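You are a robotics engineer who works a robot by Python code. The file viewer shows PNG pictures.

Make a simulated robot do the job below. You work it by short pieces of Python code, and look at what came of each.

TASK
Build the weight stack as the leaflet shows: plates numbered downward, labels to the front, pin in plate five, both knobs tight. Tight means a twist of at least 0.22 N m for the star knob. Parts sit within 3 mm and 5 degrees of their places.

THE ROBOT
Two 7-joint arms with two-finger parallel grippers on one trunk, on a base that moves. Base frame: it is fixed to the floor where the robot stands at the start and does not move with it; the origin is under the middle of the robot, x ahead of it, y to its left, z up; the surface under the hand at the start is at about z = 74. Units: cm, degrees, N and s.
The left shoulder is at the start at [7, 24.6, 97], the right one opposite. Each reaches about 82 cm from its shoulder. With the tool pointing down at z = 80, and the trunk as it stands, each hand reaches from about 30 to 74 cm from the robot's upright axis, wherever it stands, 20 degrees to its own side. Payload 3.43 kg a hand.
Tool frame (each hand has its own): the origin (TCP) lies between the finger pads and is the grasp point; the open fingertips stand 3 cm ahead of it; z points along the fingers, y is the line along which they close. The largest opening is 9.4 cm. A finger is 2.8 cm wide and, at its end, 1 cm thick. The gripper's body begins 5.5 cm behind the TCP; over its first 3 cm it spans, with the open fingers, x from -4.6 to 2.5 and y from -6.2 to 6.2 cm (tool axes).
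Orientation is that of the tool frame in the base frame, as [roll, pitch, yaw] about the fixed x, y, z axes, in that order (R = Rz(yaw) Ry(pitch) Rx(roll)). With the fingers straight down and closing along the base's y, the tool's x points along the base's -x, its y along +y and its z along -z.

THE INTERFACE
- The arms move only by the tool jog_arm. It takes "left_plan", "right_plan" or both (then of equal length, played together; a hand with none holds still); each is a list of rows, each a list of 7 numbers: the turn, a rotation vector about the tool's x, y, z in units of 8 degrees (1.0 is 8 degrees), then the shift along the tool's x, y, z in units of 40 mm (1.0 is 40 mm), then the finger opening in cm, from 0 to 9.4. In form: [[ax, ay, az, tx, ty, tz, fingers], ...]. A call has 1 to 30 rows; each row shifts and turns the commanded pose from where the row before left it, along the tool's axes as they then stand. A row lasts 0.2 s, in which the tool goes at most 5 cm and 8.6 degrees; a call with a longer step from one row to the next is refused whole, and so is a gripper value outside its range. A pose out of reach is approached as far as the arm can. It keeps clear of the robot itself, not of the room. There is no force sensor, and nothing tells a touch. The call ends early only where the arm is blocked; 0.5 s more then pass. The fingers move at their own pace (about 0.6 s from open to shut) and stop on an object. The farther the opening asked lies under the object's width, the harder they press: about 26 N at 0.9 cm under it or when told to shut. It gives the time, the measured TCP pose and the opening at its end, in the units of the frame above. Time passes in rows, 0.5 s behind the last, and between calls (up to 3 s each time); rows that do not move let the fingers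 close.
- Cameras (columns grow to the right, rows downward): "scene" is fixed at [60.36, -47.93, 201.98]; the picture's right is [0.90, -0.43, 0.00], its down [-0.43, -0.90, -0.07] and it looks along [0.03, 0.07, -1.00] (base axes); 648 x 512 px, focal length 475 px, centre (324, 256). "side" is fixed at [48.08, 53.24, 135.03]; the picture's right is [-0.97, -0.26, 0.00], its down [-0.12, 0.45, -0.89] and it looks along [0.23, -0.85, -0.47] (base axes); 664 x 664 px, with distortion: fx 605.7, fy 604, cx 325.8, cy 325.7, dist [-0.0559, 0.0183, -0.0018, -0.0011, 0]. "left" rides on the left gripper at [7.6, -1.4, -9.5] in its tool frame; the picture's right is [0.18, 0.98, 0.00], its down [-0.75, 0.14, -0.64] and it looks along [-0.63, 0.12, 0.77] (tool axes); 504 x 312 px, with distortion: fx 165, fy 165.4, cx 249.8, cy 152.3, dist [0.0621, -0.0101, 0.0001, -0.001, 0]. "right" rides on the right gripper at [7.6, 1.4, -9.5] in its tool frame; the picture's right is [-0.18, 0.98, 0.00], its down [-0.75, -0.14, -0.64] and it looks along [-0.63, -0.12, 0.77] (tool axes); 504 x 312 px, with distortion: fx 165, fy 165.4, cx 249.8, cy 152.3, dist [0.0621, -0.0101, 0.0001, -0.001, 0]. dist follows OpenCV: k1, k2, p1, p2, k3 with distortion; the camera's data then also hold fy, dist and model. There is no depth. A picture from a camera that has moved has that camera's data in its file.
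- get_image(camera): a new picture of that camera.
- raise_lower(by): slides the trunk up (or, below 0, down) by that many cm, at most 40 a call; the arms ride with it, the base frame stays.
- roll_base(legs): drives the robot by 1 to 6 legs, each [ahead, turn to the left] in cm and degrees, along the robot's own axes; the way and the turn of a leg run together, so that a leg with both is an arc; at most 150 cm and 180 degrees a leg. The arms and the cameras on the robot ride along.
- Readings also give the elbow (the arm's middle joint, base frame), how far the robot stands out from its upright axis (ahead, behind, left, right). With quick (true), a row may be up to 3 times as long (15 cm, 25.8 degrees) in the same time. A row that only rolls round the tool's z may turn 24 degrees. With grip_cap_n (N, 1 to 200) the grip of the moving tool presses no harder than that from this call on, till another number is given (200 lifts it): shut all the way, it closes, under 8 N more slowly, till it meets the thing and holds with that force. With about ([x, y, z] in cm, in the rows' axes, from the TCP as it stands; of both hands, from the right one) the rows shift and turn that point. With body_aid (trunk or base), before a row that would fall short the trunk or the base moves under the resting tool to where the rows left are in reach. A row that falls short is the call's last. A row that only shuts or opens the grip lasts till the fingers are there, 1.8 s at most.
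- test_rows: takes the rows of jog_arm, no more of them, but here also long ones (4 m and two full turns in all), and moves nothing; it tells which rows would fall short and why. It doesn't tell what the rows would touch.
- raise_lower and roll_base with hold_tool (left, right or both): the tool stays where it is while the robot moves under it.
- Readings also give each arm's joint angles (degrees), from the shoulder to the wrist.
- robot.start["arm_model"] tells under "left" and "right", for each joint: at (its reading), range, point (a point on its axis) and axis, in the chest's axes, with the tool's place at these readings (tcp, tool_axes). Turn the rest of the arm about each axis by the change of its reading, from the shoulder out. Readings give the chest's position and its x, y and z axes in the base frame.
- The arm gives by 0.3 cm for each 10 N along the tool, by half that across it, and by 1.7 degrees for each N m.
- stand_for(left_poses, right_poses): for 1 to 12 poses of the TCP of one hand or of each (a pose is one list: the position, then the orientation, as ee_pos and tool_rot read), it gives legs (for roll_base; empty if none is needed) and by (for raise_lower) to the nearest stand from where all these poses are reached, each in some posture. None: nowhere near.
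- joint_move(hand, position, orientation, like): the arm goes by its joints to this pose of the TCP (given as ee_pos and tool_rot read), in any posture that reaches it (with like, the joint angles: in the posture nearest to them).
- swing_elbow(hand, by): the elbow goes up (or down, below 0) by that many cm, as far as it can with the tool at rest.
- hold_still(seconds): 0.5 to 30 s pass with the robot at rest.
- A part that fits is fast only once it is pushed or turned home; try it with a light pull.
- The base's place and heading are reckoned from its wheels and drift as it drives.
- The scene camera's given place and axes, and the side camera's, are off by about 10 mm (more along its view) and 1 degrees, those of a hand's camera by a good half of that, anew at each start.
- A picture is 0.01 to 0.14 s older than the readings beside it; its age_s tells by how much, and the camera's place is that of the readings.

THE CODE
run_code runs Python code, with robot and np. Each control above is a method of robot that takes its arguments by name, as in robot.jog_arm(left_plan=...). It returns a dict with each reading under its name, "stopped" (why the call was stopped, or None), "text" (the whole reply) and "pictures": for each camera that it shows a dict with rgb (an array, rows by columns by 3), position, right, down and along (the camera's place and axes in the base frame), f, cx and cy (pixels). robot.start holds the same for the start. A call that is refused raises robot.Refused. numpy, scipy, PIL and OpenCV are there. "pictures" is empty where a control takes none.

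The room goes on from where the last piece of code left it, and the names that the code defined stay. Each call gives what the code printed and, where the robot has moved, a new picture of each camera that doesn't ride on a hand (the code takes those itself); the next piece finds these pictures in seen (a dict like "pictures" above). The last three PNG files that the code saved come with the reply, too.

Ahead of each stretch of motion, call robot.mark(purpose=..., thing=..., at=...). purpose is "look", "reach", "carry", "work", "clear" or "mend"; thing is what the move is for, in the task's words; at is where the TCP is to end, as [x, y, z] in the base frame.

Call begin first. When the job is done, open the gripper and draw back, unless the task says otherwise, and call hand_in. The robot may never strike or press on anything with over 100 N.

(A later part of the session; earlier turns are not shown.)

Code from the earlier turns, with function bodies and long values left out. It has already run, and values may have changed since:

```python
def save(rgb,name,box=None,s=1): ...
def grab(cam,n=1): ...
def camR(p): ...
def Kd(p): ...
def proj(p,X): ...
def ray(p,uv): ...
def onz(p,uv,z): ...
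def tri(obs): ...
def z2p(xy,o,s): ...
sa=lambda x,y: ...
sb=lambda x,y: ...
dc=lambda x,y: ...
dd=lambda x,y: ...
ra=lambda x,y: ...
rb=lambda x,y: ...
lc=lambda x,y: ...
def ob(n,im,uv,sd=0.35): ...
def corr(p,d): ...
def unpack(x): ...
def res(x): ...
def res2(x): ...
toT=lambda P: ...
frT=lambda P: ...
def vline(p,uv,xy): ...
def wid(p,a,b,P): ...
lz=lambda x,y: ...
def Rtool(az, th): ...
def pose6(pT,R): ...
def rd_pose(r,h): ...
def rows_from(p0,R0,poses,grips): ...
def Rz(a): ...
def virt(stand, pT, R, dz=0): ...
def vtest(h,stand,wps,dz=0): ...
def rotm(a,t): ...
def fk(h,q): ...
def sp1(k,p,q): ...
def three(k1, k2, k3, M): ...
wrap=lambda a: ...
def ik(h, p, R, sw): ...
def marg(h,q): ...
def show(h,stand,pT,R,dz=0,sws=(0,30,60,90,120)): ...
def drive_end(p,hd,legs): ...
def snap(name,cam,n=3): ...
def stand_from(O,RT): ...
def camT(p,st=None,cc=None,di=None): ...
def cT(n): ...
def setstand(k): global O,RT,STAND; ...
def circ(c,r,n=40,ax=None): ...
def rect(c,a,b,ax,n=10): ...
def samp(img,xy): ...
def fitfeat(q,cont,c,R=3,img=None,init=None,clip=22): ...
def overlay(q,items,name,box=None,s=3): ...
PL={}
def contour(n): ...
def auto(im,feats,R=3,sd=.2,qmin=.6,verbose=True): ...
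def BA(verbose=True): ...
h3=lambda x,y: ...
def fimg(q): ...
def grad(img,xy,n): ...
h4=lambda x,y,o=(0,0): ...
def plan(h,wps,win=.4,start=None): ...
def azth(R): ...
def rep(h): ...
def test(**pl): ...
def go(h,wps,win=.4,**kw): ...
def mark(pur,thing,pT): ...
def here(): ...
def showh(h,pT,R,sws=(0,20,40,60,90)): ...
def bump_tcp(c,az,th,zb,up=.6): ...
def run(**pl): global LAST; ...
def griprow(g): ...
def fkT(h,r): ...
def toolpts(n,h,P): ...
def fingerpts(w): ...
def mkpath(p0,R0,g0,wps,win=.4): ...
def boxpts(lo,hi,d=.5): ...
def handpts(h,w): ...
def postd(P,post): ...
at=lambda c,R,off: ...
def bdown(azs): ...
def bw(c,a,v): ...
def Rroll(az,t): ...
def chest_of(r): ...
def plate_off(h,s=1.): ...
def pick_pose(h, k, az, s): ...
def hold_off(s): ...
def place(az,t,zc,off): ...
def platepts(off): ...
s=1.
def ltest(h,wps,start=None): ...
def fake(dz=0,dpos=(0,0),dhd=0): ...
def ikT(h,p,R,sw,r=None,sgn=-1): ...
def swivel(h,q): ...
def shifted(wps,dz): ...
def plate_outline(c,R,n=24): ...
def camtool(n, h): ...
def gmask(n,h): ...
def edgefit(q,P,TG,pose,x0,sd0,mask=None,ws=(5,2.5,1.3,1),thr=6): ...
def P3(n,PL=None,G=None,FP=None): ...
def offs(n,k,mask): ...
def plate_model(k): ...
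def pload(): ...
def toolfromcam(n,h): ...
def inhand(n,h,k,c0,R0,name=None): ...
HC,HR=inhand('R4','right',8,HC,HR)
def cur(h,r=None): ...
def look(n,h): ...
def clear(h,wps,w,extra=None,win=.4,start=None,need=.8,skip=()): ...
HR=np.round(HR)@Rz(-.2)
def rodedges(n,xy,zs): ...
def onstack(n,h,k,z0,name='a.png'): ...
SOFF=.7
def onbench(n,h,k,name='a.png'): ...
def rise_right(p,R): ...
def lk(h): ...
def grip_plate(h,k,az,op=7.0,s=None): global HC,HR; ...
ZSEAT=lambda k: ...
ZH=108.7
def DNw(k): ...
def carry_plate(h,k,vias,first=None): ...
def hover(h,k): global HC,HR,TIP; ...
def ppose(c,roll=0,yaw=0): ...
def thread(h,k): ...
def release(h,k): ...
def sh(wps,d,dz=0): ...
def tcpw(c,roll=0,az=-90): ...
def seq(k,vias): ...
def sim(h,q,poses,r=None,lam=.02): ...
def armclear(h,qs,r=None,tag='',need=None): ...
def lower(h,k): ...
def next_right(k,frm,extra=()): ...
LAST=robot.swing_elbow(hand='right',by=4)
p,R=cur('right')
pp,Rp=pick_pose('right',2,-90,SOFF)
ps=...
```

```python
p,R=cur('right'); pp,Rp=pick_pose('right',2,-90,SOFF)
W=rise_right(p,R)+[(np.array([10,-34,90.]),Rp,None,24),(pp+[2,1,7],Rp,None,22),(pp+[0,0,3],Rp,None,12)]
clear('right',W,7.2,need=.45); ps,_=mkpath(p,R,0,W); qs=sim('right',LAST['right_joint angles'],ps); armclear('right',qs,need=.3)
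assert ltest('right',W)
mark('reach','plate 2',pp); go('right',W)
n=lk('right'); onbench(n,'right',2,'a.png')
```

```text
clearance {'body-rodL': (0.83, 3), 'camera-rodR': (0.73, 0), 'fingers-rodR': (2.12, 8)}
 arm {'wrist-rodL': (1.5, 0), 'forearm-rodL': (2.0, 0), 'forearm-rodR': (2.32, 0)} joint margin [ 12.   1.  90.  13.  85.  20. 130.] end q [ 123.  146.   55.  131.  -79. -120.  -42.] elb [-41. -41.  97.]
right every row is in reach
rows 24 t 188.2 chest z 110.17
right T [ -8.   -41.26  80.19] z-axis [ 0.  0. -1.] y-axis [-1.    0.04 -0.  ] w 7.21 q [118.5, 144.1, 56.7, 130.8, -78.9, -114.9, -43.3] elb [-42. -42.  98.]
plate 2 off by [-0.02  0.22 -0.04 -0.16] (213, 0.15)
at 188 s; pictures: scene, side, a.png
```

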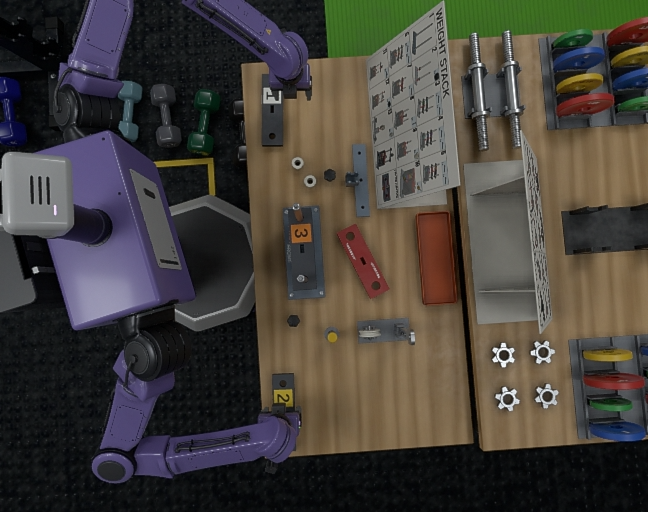

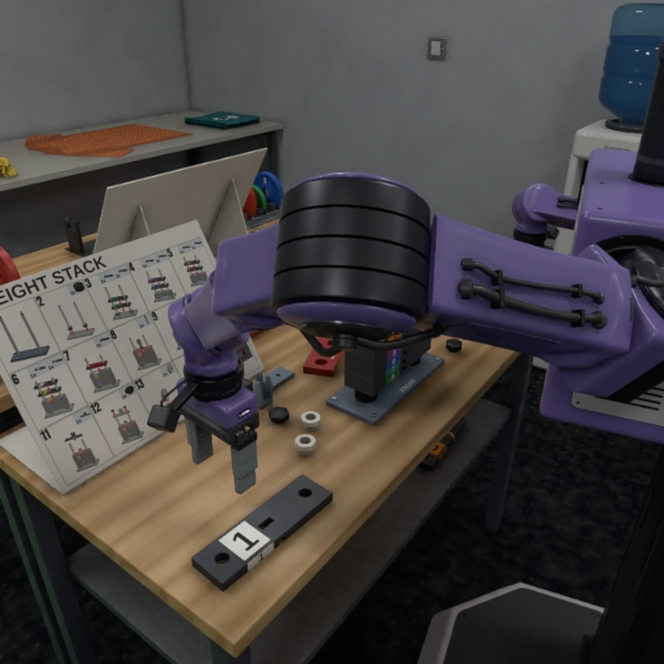

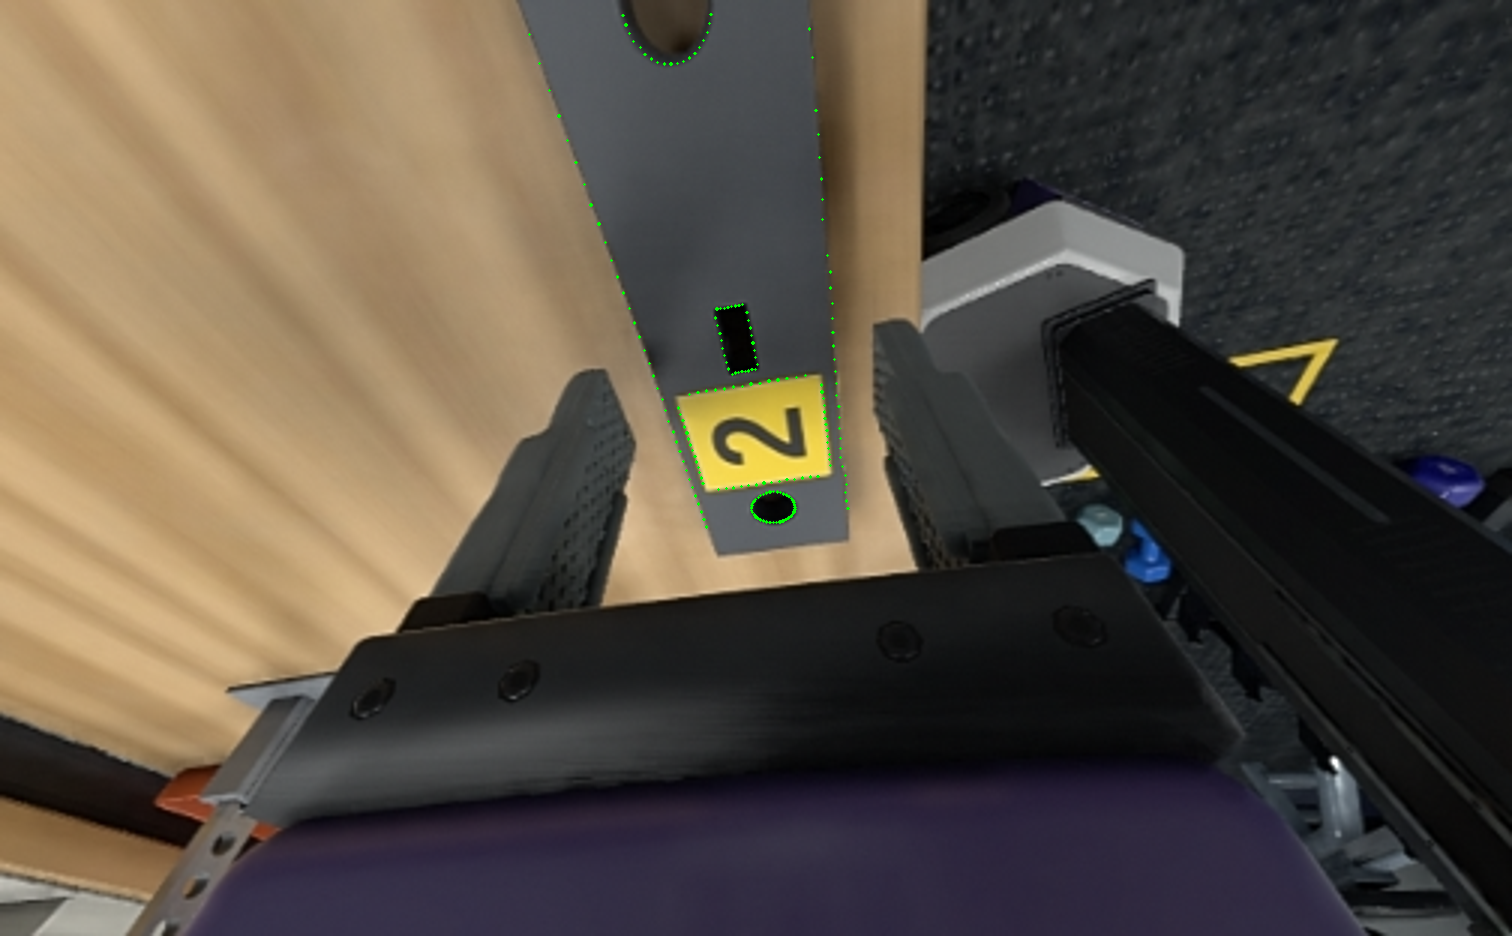

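```python
grip_plate('right',2,-90,7.2)
OFF=np.array([0.02,0.06,-.2])
p,R=cur('right')
for vias in ([[10,-36,89],[11,-15,109],[4,-3,109.3]],[[6,-38,86],[12,-28,98],[11,-15,109],[4,-3,109.3]]):
    W=[(p+[0,0,4],R,None,10)]+[(*ppose(v[:3],0,0),None,22) for v in vias]+[(*ppose([0,0,ZH]),None,10)]
    try:
        clear('right',W,5.8,pload(),need=1.); ps,_=mkpath(p,R,0,W+DNw(2)); qs=sim('right',LAST['right_joint angles'],ps); armclear('right',qs); print(swivel('right',qs[-1])); ltest('right',W+DNw(2))
    except Exception as e: print(e)
```

```text
plate 2 off by [-0.02  0.22 -0.04 -0.16] (213, 0.15)
rows 5 t 189.6 chest z 110.19
right T [ -8.06 -41.28  77.38] z-axis [ 0.  0. -1.] y-axis [-1.    0.03 -0.  ] w 7.21 q [111.9, 139.9, 53.9, 128.5, -84.7, -101.7, -47.7] elb [-41. -44. 101.]
err [-0.04 -0.21  0.05]
rows 1 t 190.6 chest z 110.2
right T [ -8.06 -41.28  77.38] z-axis [ 0.  0. -1.] y-axis [-1.    0.03 -0.  ] w 5.8 q [111.9, 139.9, 53.9, 128.5, -84.8, -101.6, -47.6] elb [-41. -44. 101.]
in hand: change [-0.05 -0.06 -0.01  0.35 -0.01  0.02] fit (140, 0.12) top centre in tool [0.65 0.04 1.75]
yaw in hand [ 0.35 -0.01  0.02]
clearance {'fingers-table': (0.5, 0), 'load-table': (0.13, 0), 'fingers-rodR': (2.36, 17), 'load-rodR': (1.2, 21), 'load-rodL': (1.2, 21)}
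 arm {'forearm-rodR': (0.07, 37), 'wrist-rodL': (2.27, 37), 'forearm-rodL': (2.77, 37)} joint margin [ 39.   7.  67.  13.  80.  31. 125.] end q [107.  45.  72. 127. -60. -94.  33.] elb [ -3. -32. 116.]
77
right every row is in reach
clearance {'fingers-table': (0.5, 0), 'load-table': (0.13, 0), 'fingers-rodR': (2.37, 17), 'load-rodR': (1.2, 21), 'load-rodL': (1.2, 21)}
 arm {'forearm-rodR': (0.07, 37), 'wrist-rodL': (2.27, 37), 'forearm-rodL': (2.77, 37)} joint margin [ 39.   7.  67.  13.  80.  31. 125.] end q [107.  45.  72. 127. -60. -94.  33.] elb [ -3. -32. 116.]
77
right every row is in reach
at 191 s; pictures: scene, side, a.png, b.png
```

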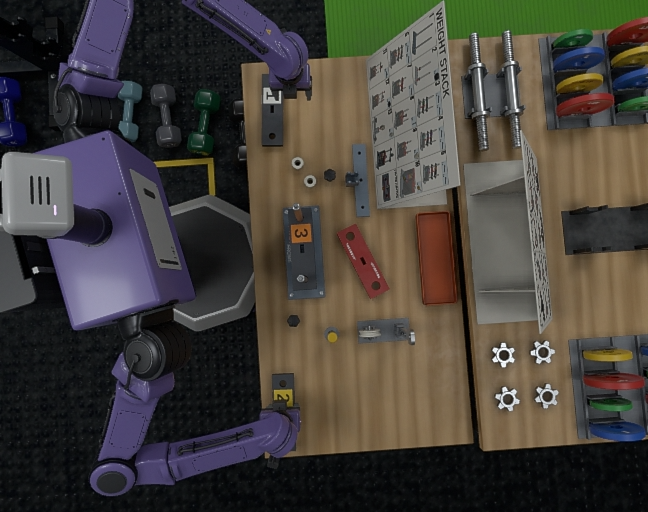

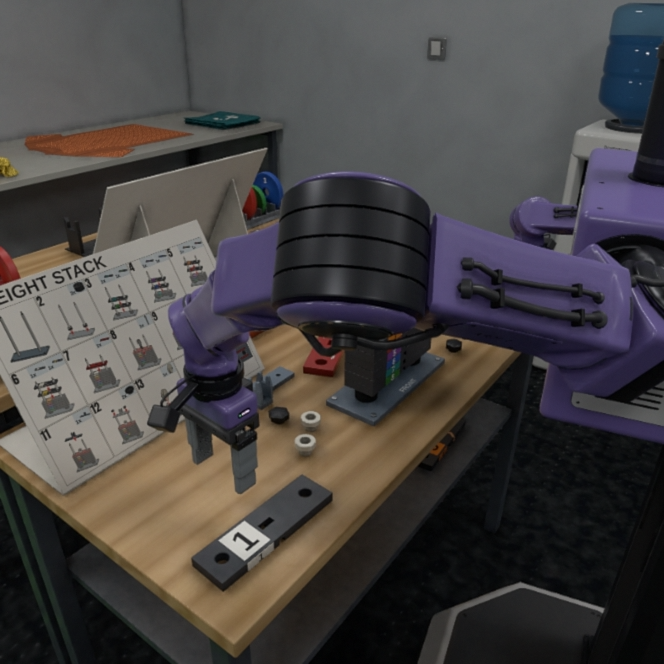

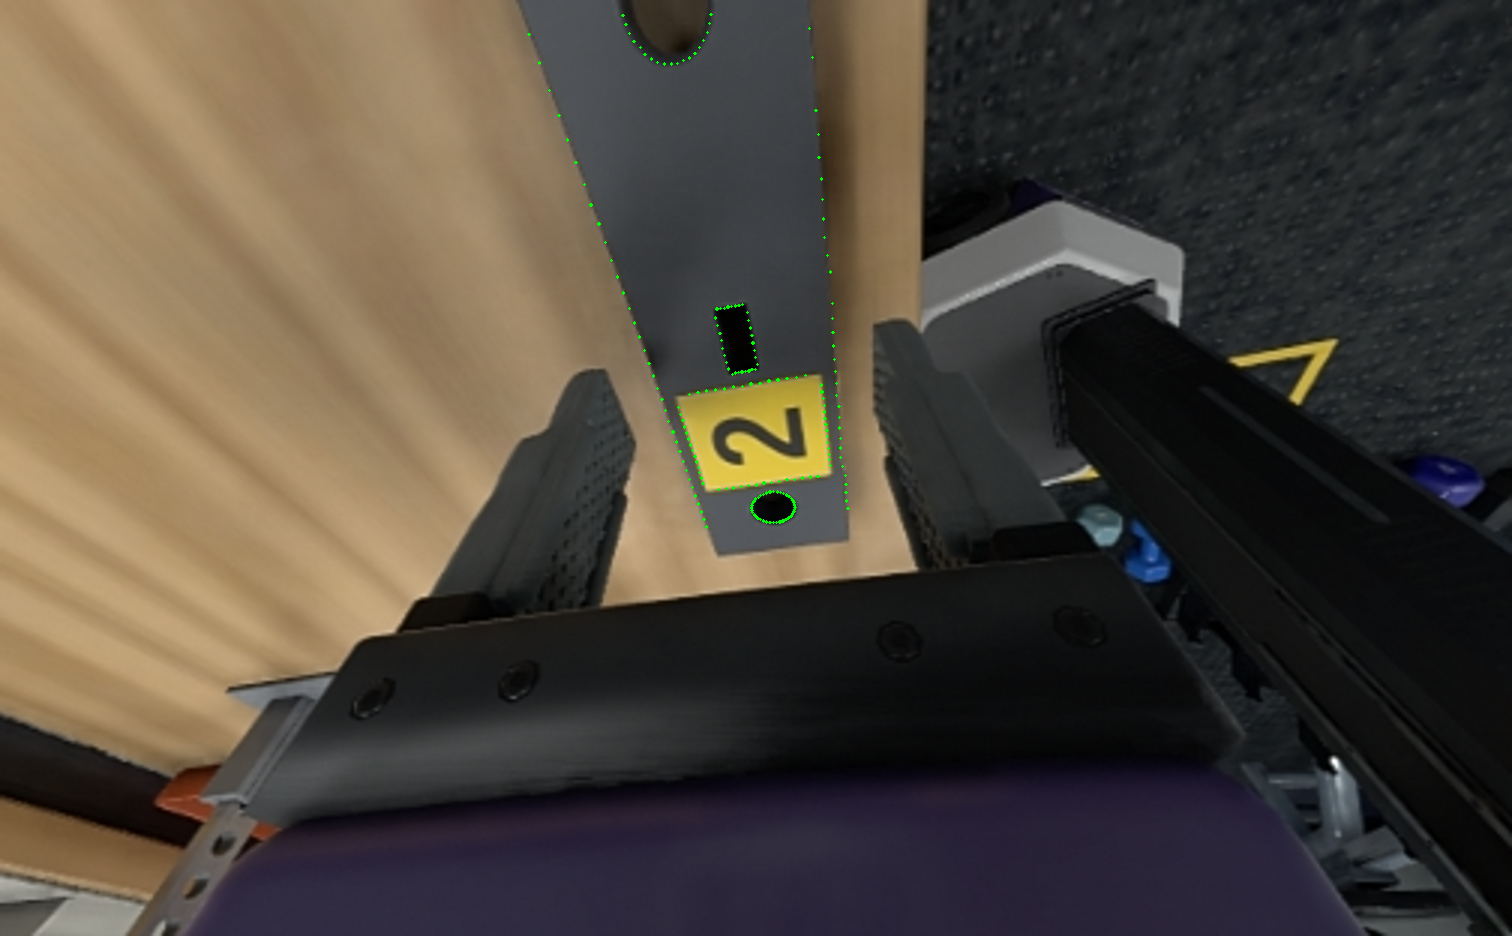

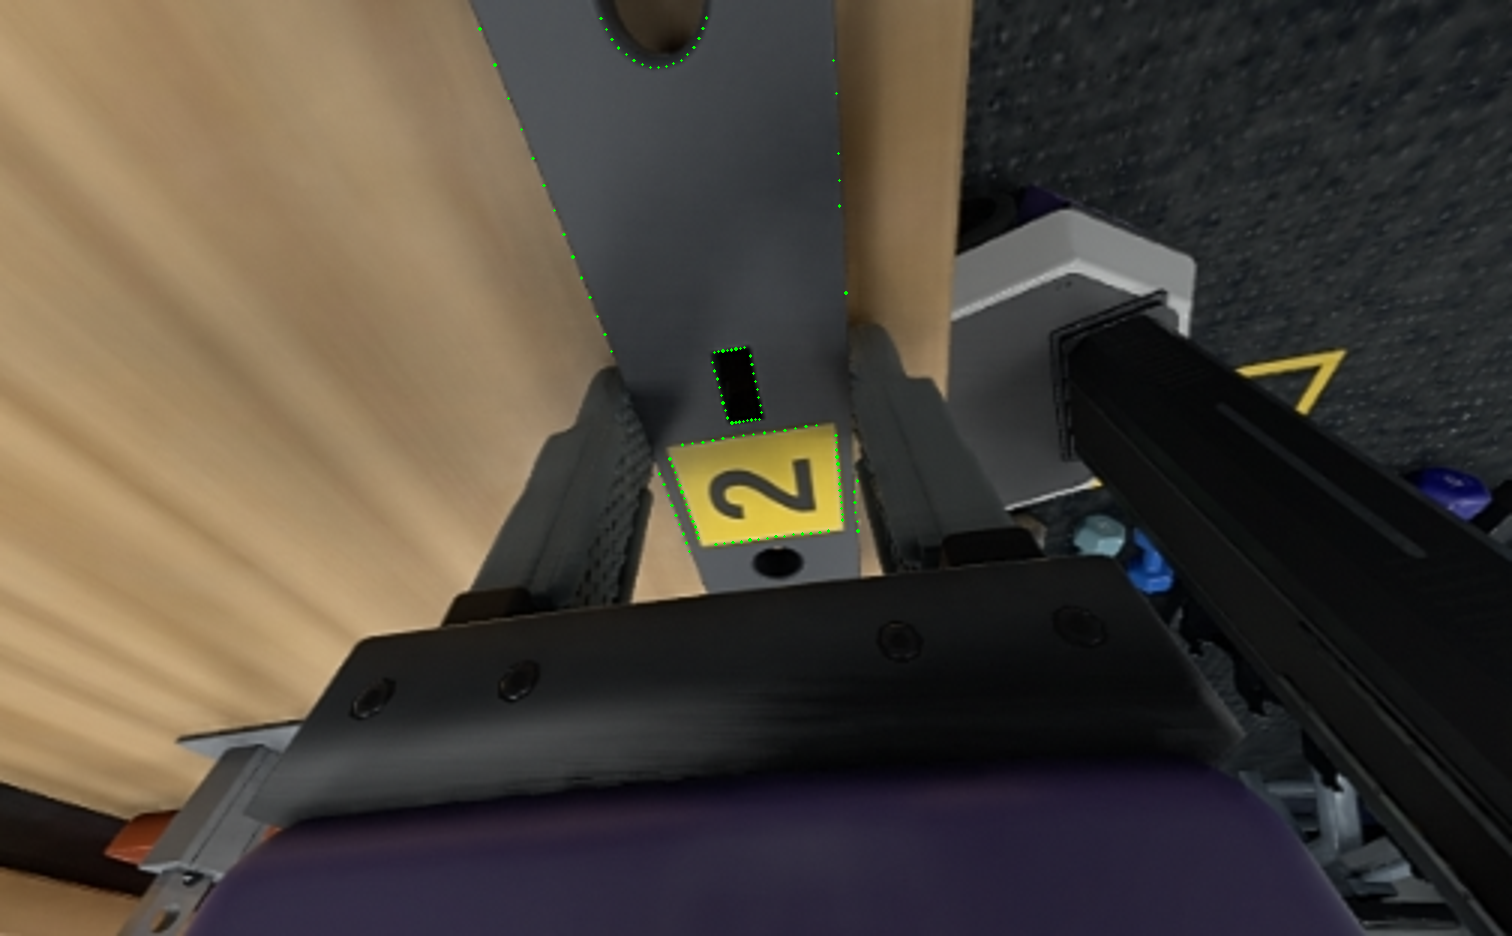

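```python
carry_plate('right',2,[[10,-36,89],[11,-15,109],[4,-3,109.3]])
W=DNw(2); ps,_=mkpath(*cur('right'),0,W); armclear('right',sim('right',LAST['right_joint angles'],ps)); print(swivel('right',LAST['right_joint angles']))
```

```text
clearance {'fingers-table': (0.5, 0), 'load-table': (0.13, 0), 'fingers-rodR': (2.36, 17), 'load-rodR': (1.2, 21), 'load-rodL': (1.2, 21)}
right every row is in reach
rows 22 t 196.3 chest z 110.33
right T [  0.11   0.78 111.1 ] z-axis [ 0. -0. -1.] y-axis [-1.  0. -0.] w 5.8 q [130.4, 41.9, 80.8, 112.0, -15.8, -118.1, 33.4] elb [ -6. -32. 125.]
in hand: change [-0.02 -0.02  0.03  0.15 -0.01  0.01] fit (143, 0.14) top centre in tool [0.67 0.05 1.72]
holes [array([  0.05,   7.57, 108.48]), array([ -0.03,  -7.43, 108.44])] tip off [-0.1   0.01  0.  ] dr 0.2 q 0.40
 arm {'forearm-rodR': (-0.0, 17), 'wrist-rodL': (2.19, 17), 'forearm-rodL': (2.69, 17)} joint margin [ 40.  65.  66.  17. 104.  46. 138.] end q [106.  45.  73. 127. -60. -95.  34.] elb [ -2. -32. 116.]
71
at 196 s; pictures: scene, side, a.png
```

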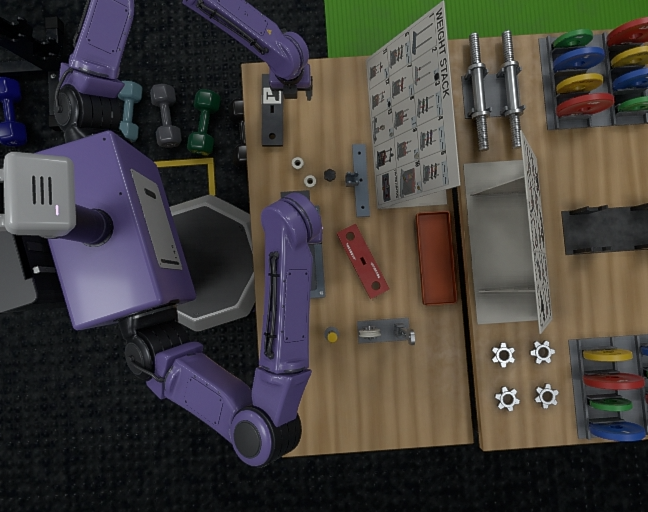

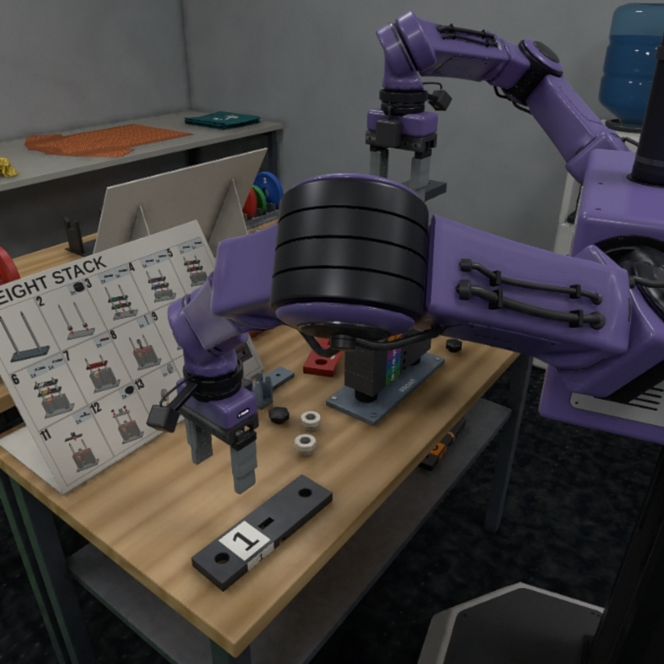

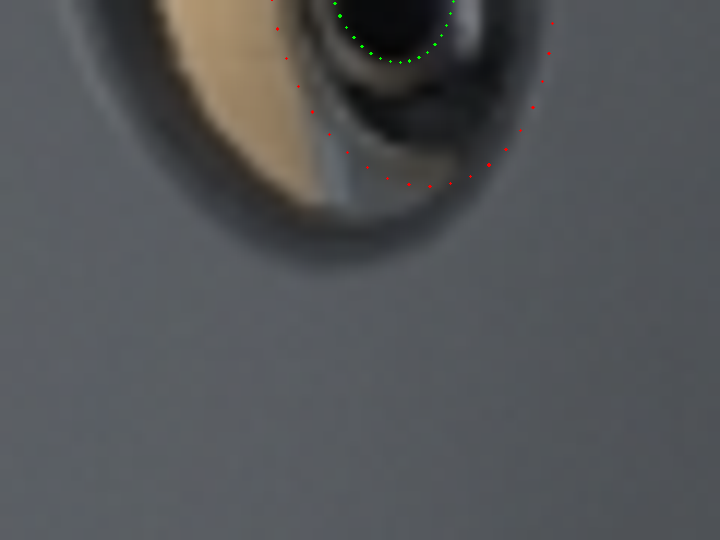

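```python
mark('carry','plate 2',DNw(2)[-1][0])
q0=LAST['right_joint angles']; p,R=cur('right')
for sw in(71,60,55,50,45):
    q=ikT('right',p,R,sw); ps,_=mkpath(p,R,0,DNw(2)); c,M=chest_of(LAST); print(sw,(c+M@fk('right',q)[2][3]).round(1)); armclear('right',sim('right',q,ps))
```

```text
71 [ -6.3 -31.9 125.2]
 arm {'forearm-rodR': (0.05, 17), 'wrist-rodL': (2.19, 17), 'forearm-rodL': (2.69, 17)} joint margin [ 40.  65.  67.  17. 104.  47. 138.] end q [107.  45.  72. 127. -60. -95.  34.] elb [ -2. -32. 116.]
60 [ -9.1 -31.5 128.9]
 arm {'forearm-rodR': (1.31, 17), 'wrist-rodL': (2.19, 17), 'forearm-rodL': (2.69, 17)} joint margin [ 27.  62.  80.  17. 106.  57. 145.] end q [123.  39.  58. 127. -58. -80.  27.] elb [ -4. -30. 122.]
55 [-10.4 -31.1 130.4]
 arm {'wrist-rodL': (2.19, 17), 'forearm-rodL': (2.69, 17), 'forearm-rodR': (1.85, 17)} joint margin [ 22.  59.  86.  17. 108.  61. 148.] end q [129.  36.  52. 127. -56. -74.  24.] elb [ -4. -29. 124.]
50 [-11.9 -30.6 131.9]
 arm {'wrist-rodL': (2.19, 17), 'forearm-rodL': (2.69, 17), 'forearm-rodR': (2.36, 17)} joint margin [ 18.  55.  91.  17. 110.  64. 152.] end q [134.  32.  46. 127. -54. -67.  20.] elb [ -6. -28. 127.]
45 [-13.3 -29.9 133.2]
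 arm {'wrist-rodL': (2.19, 17), 'forearm-rodL': (2.69, 17), 'forearm-rodR': (2.82, 17)} joint margin [ 13.  50.  95.  17. 113.  68. 157.] end q [139.  27.  42. 127. -51. -61.  15.] elb [ -7. -26. 129.]
at 196 s; pictures: none, as the robot has not moved
```

```python
LAST=robot.swing_elbow(hand='right',by=5); rep('right'); hover('right',2)
```

```text
right T [  0.13   0.77 111.1 ] z-axis [ 0. -0. -1.] y-axis [-1.  0. -0.] w 5.8 q [145.4, 38.3, 64.5, 112.0, -13.5, -106.2, 20.6] elb [-10. -31. 130.]
in hand: change [ 0.   -0.   -0.    0.18 -0.    0.04] fit (141, 0.13) top centre in tool [0.68 0.05 1.72]
holes [array([  0.06,   7.56, 108.49]), array([ -0.01,  -7.44, 108.44])] tip off [-0.04  0.01  0.  ] dr -0.3 q 0.68
at 197 s; pictures: scene, side, a.png
```

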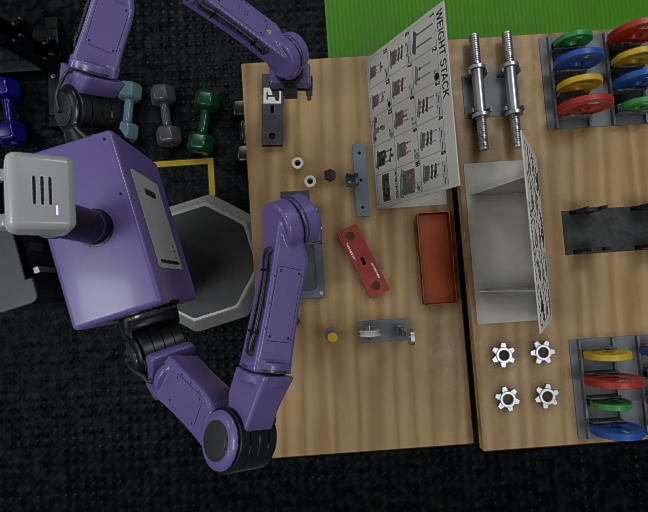

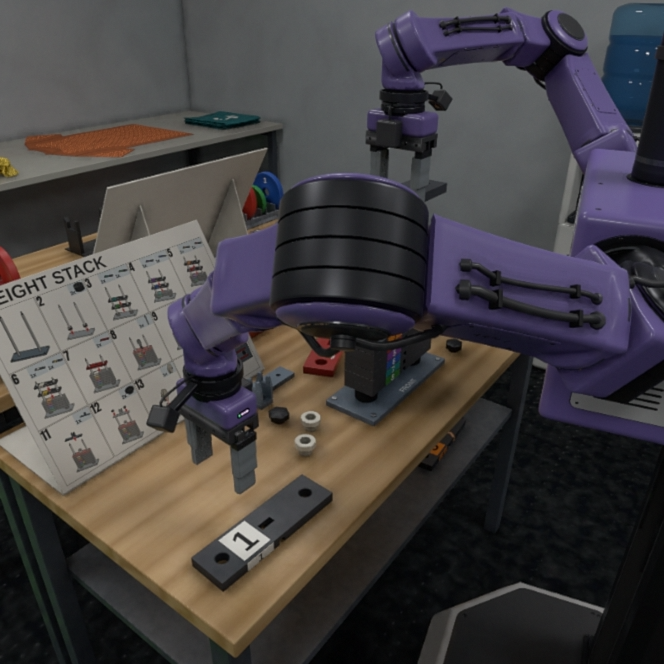

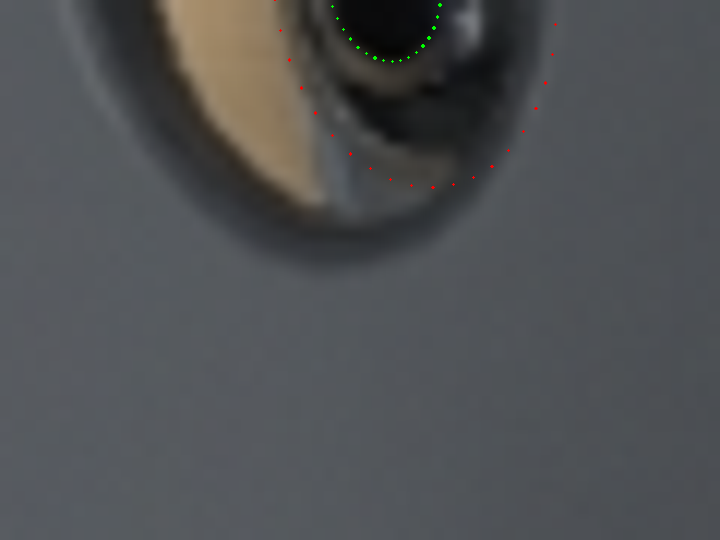

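```python
OFF=np.array([0.0,0.02,-.2]); thread('right',2); lower('right',2); release('right',2)
```

```text
rows 8 t 199.3 chest z 110.34
right T [  0.1    0.77 107.28] z-axis [-0.   -0.01 -1.  ] y-axis [-1.  0.  0.] w 5.8 q [142.4, 39.2, 62.9, 116.1, -20.0, -100.4, 19.7] elb [ -9. -32. 129.]
err [0.04 0.07 0.17]
clearance {'body-rodL': (1.37, 12), 'camera-rodR': (0.66, 12)}
 arm {'wrist-rodL': (2.22, 12), 'forearm-rodR': (1.61, 12), 'forearm-rodL': (2.72, 12)} joint margin [ 28.  61.  84.  16. 107.  65. 147.] end q [126.  38.  54. 128. -57. -77.  25.] elb [ -4. -30. 123.]
rows 13 t 202.2 chest z 110.48
right T [-0.21  0.8  90.92] z-axis [ 0.08 -0.01 -1.  ] y-axis [-1.    0.   -0.08] w 5.8 q [125.7, 37.8, 54.6, 127.4, -57.0, -77.2, 25.0] elb [ -4. -30. 123.]
err [-0.04  0.1   0.11]
rows 1 t 202.9 chest z 110.48
right T [-0.18  0.69 90.65] z-axis [ 0.09 -0.01 -1.  ] y-axis [-1.    0.01 -0.09] w 7.2 q [125.7, 37.5, 54.2, 127.6, -57.9, -76.7, 25.9] elb [ -4. -30. 123.]
plate 2 top centre [-0.07 -0.03 89.13] turn [ 0.03  0.02 -0.04] (149, 0.12)
at 203 s; pictures: scene, side, b.png
```

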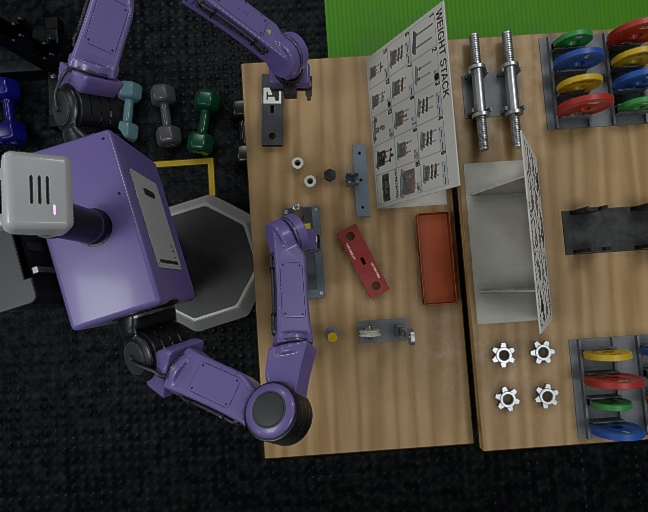

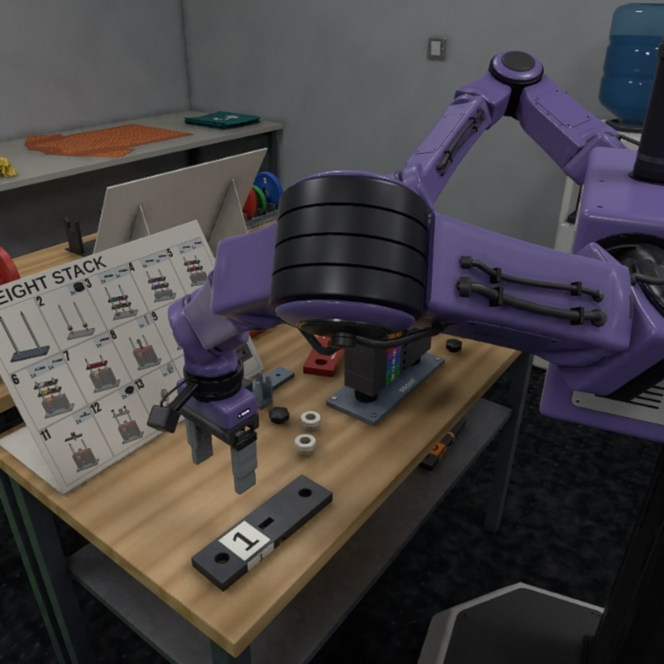

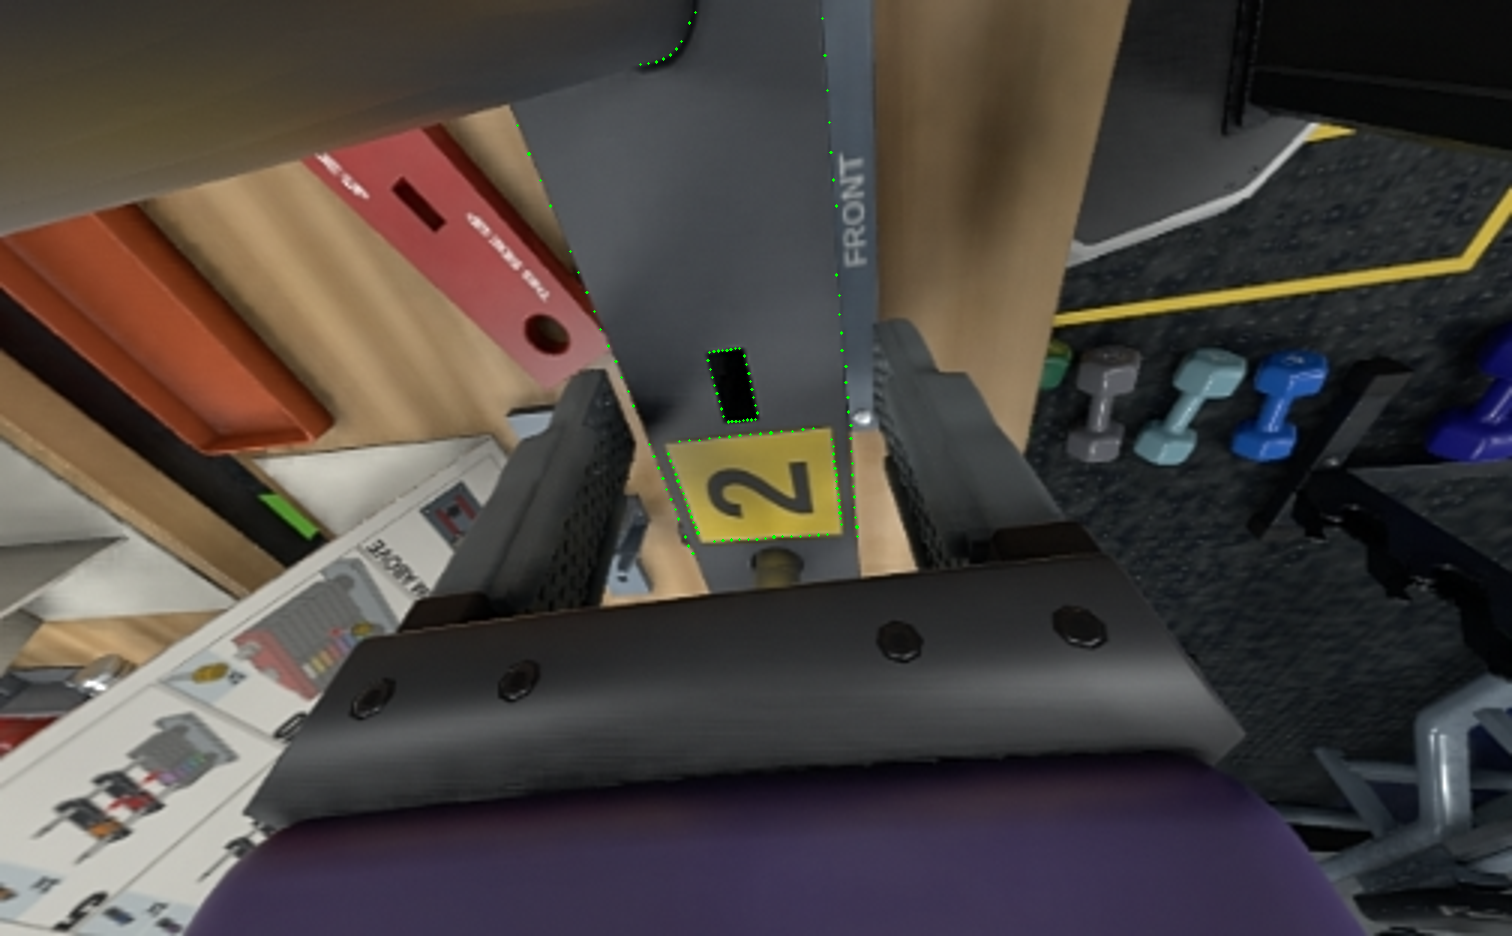

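```python
p,R=cur('right'); pp,Rp=pick_pose('right','red',-90,SOFF); print(pp, sh('right') if callable(sh) else sh)
def fore(h,q,r=None):
    c,M=chest_of(r or LAST); _,_,P,A=fk(h,q); return c+M@P[5],c+M@P[3],c+M@P[1]
def segd(Pts,a,b):
    d=b-a; s=np.clip((Pts-a)@d/(d@d),0,1); return np.linalg.norm(Pts-a-np.outer(s,d),axis=1).min()
Wr=rise_right(p,R)[:4]+[(np.array([12,-2,109.]),Rtool(-80,0),None,24),(pp+[0,0,12],Rp,None,24),(pp+[0,0,3],Rp,None,14)]
clear('right',Wr,7.2,need=.45); ps,_=mkpath(p,R,0,Wr); qs=sim('right',LAST['right_joint angles'],ps); armclear('right',qs); ltest('right',Wr)
w,e,s=fore('right',qs[-1]); print(w,e,s,swivel('right',qs[-1]))
col=boxpts([-2.9,-10,89],[2.9,10,111],1); print('forearm axis to plate column',segd(col,w,e),segd(col,e,s))
for sw in (30,45,60,75,90):
    q=ikT('right',pp+[0,0,3],Rp,sw); w,e,s=fore('right',q); print(sw,e.round(0),segd(col,w,e).round(1),segd(col,e,s).round(1),q.round(0))
```

```text
Traceback (most recent call last):
  File "code80", line 1, in <module>
    p,R=cur('right'); pp,Rp=pick_pose('right','red',-90,SOFF); print(pp, sh('right') if callable(sh) else sh)
                                                                         ~~^^^^^^^^^
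TypeError: sh() missing 1 required positional argument: 'd'
at 203 s; pictures: none, as the robot has not moved
```

```python
p,R=cur('right'); pp,Rp=pick_pose('right','red',-90,SOFF); print(pp)
def fore(h,q,r=None):
    c,M=chest_of(r or LAST); _,_,P,A=fk(h,q); return c+M@P[5],c+M@P[3],c+M@P[1]
def segd(Pts,a,b):
    d=b-a; s=np.clip((Pts-a)@d/(d@d),0,1); return np.linalg.norm(Pts-a-np.outer(s,d),axis=1).min()
Wr=rise_right(p,R)[:4]+[(np.array([12,-2,109.]),Rtool(-80,0),None,24),(pp+[0,0,12],Rp,None,24),(pp+[0,0,3],Rp,None,14)]
clear('right',Wr,7.2,need=.45); ps,_=mkpath(p,R,0,Wr); qs=sim('right',LAST['right_joint angles'],ps); armclear('right',qs); ltest('right',Wr)
w,e,s=fore('right',qs[-1]); print(w,e,s,swivel('right',qs[-1]))
col=boxpts([-2.9,-10,89],[2.9,10,111],1); print('forearm axis to plate column',segd(col,w,e),segd(col,e,s))
for sw in (30,45,60,75,90):
    q=ikT('right',pp+[0,0,3],Rp,sw); w,e,s=fore('right',q); print(sw,e.round(0),segd(col,w,e).round(1),segd(col,e,s).round(1),q.round(0))
```

```text
[15.5  -2.82 77.33]
clearance {'body-rodL': (1.14, 3), 'camera-rodR': (0.82, 0)}
 arm {'wrist-rodL': (2.47, 0), 'forearm-rodL': (2.97, 0), 'forearm-rodR': (2.1, 0)} joint margin [ 26.  61.  83.  16. 103.  54. 145.] end q [ 98.  38.  61.  91. -61. -78. -27.] elb [ -1. -29. 113.]
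right every row is in reach
[15.51 -2.82 99.33] [ -0.65 -29.13 112.54] [-28.05 -19.52 110.49] 69
forearm axis to plate column 6.98991135329754 17.32868755650408
30 [ -2. -20. 123.] 4.1 14.1 [121.  16.  24.  91. -33. -50. -50.]
45 [ -1. -24. 119.] 5.7 15.2 [114.  26.  37.  91. -47. -59. -39.]
60 [ -1. -28. 115.] 6.7 16.5 [105.  34.  51.  91. -57. -71. -31.]
75 [ -1. -30. 111.] 7.1 17.9 [ 93.  40.  68.  91. -64. -83. -25.]
90 [ -2. -31. 106.] 7.0 18.8 [ 78.  43.  88.  91. -70. -96. -21.]
at 203 s; pictures: scene, side
```

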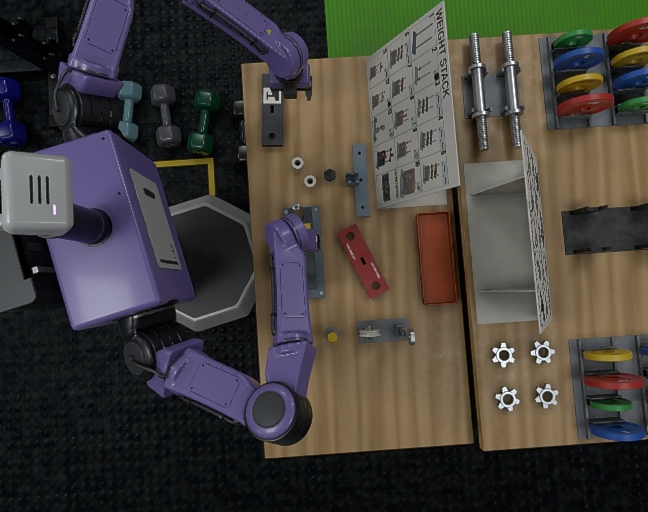

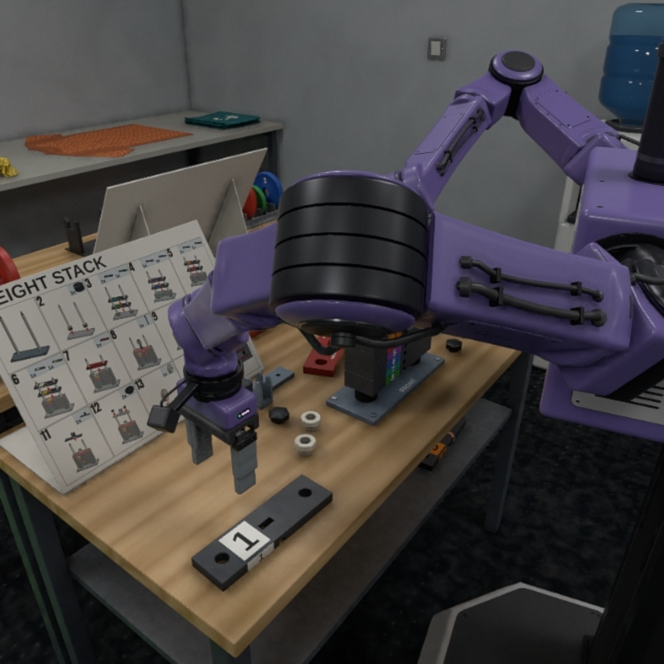

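```python
pl_,Rl_=pick_pose('left',1,90,SOFF); HCs,HRs=HC.copy(),HR.copy()
HC=np.array([.68,0,1.72]); HR=np.round(Rl_.T@Rz(PL[1][2])); OFF=np.array([0,0,-.2])
Wl=[(pl_+[0,0,3],Rl_,None,10),(pl_,Rl_,None,10),(pl_+[0,0,4],Rl_,None,10)]+[(*ppose(v),None,22) for v in([-3,33,92],[2,22,108.8],[0,8,109.3])]+[(*ppose([0,0,ZH]),None,10)]+DNw(1)
clear('left',Wl,5.8,need=.4); ps,_=mkpath(*cur('left'),0,Wl); qs=sim('left',LAST['left_joint angles'],ps); armclear('left',qs); print(swivel('left',qs[-1]))
def both_test(Wl,Wr,dl=0,dr=0):
    a=rows_from(*cur('left'),[(np.array(w[0],float),w[1]) for w in Wl],[7]*len(Wl)); b=rows_from(*cur('right'),[(np.array(w[0],float),w[1]) for w in Wr],[7]*len(Wr)); z=[0.]*6+[7]
    a=[z]*dl+a; b=[z]*dr+b; n=max(len(a),len(b)); a+=[z]*(n-len(a)); b+=[z]*(n-len(b))
    t=robot.test_rows(left_plan=a,right_plan=b)['text']; print(n,t[:600]); return 'would fall short' not in t
both_test(Wl,Wr,dl=6)
```

```text
clearance {'fingers-table': (1.58, 5), 'fingers-rodL': (2.71, 19), 'body-rodR': (1.42, 40), 'camera-rodL': (1.11, 36)}
 arm {} joint margin [ 21.   7.  84.  23.  95.  68. 125.] end q [136. -16.  55.  92. -23. -61. -11.] elb [-18.  23. 129.]
27
18 every row is in reach
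at 203 s; pictures: scene, side
```

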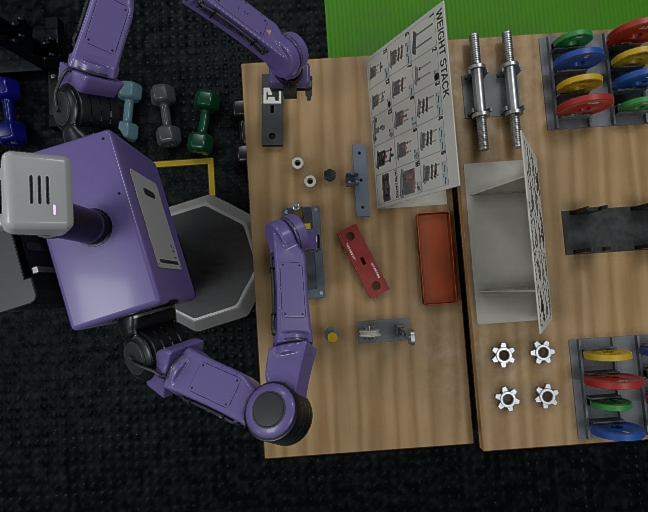

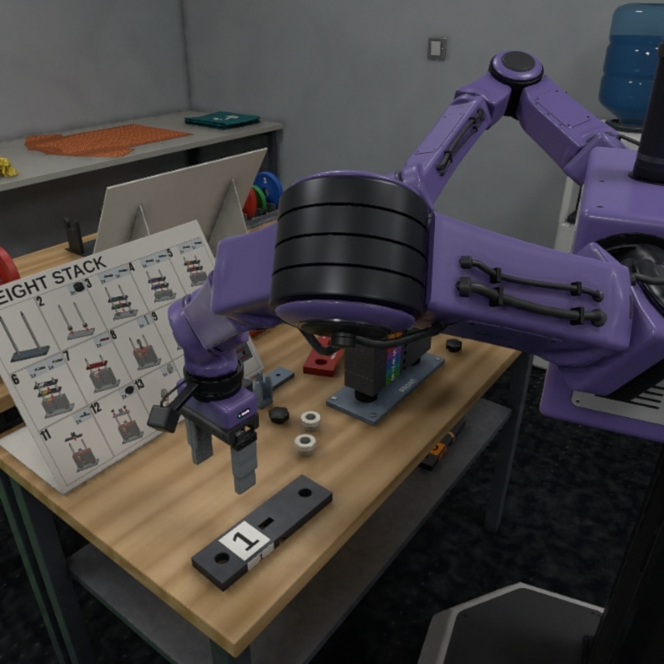

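```python
mark('reach','top plate',pp); go('right',Wr)
n=lk('right'); onbench(n,'right','red','b.png')
mark('reach','plate 1',pl_); go('left',[(pl_+[0,0,4.2],Rl_,7.4,12),(pl_+[0,0,3],Rl_,None,8)])
n=lk('left'); onbench(n,'left',1,'a.png')
```

```text
rows 18 t 207.7 chest z 109.84
right T [15.65 -2.96 80.25] z-axis [-0.  0. -1.] y-axis [-0.92 -0.4   0.  ] w 7.2 q [99.9, 37.8, 59.8, 91.1, -59.9, -77.9, -28.1] elb [ -1. -29. 112.]
plate red off by [-0.09  0.15 -0.07  0.04] (152, 0.15)
rows 6 t 209.2 chest z 109.84
left T [-6.02 38.89 80.35] z-axis [ 0. -0. -1.] y-axis [ 1.   -0.06  0.  ] w 7.39 q [129.3, 49.1, 24.7, 119.2, -65.9, -58.3, -39.3] elb [-28.  53. 121.]
plate 1 off by [ 0.16 -0.02  0.03 -0.  ] (223, 0.1)
at 209 s; pictures: scene, side, b.png, a.png
```

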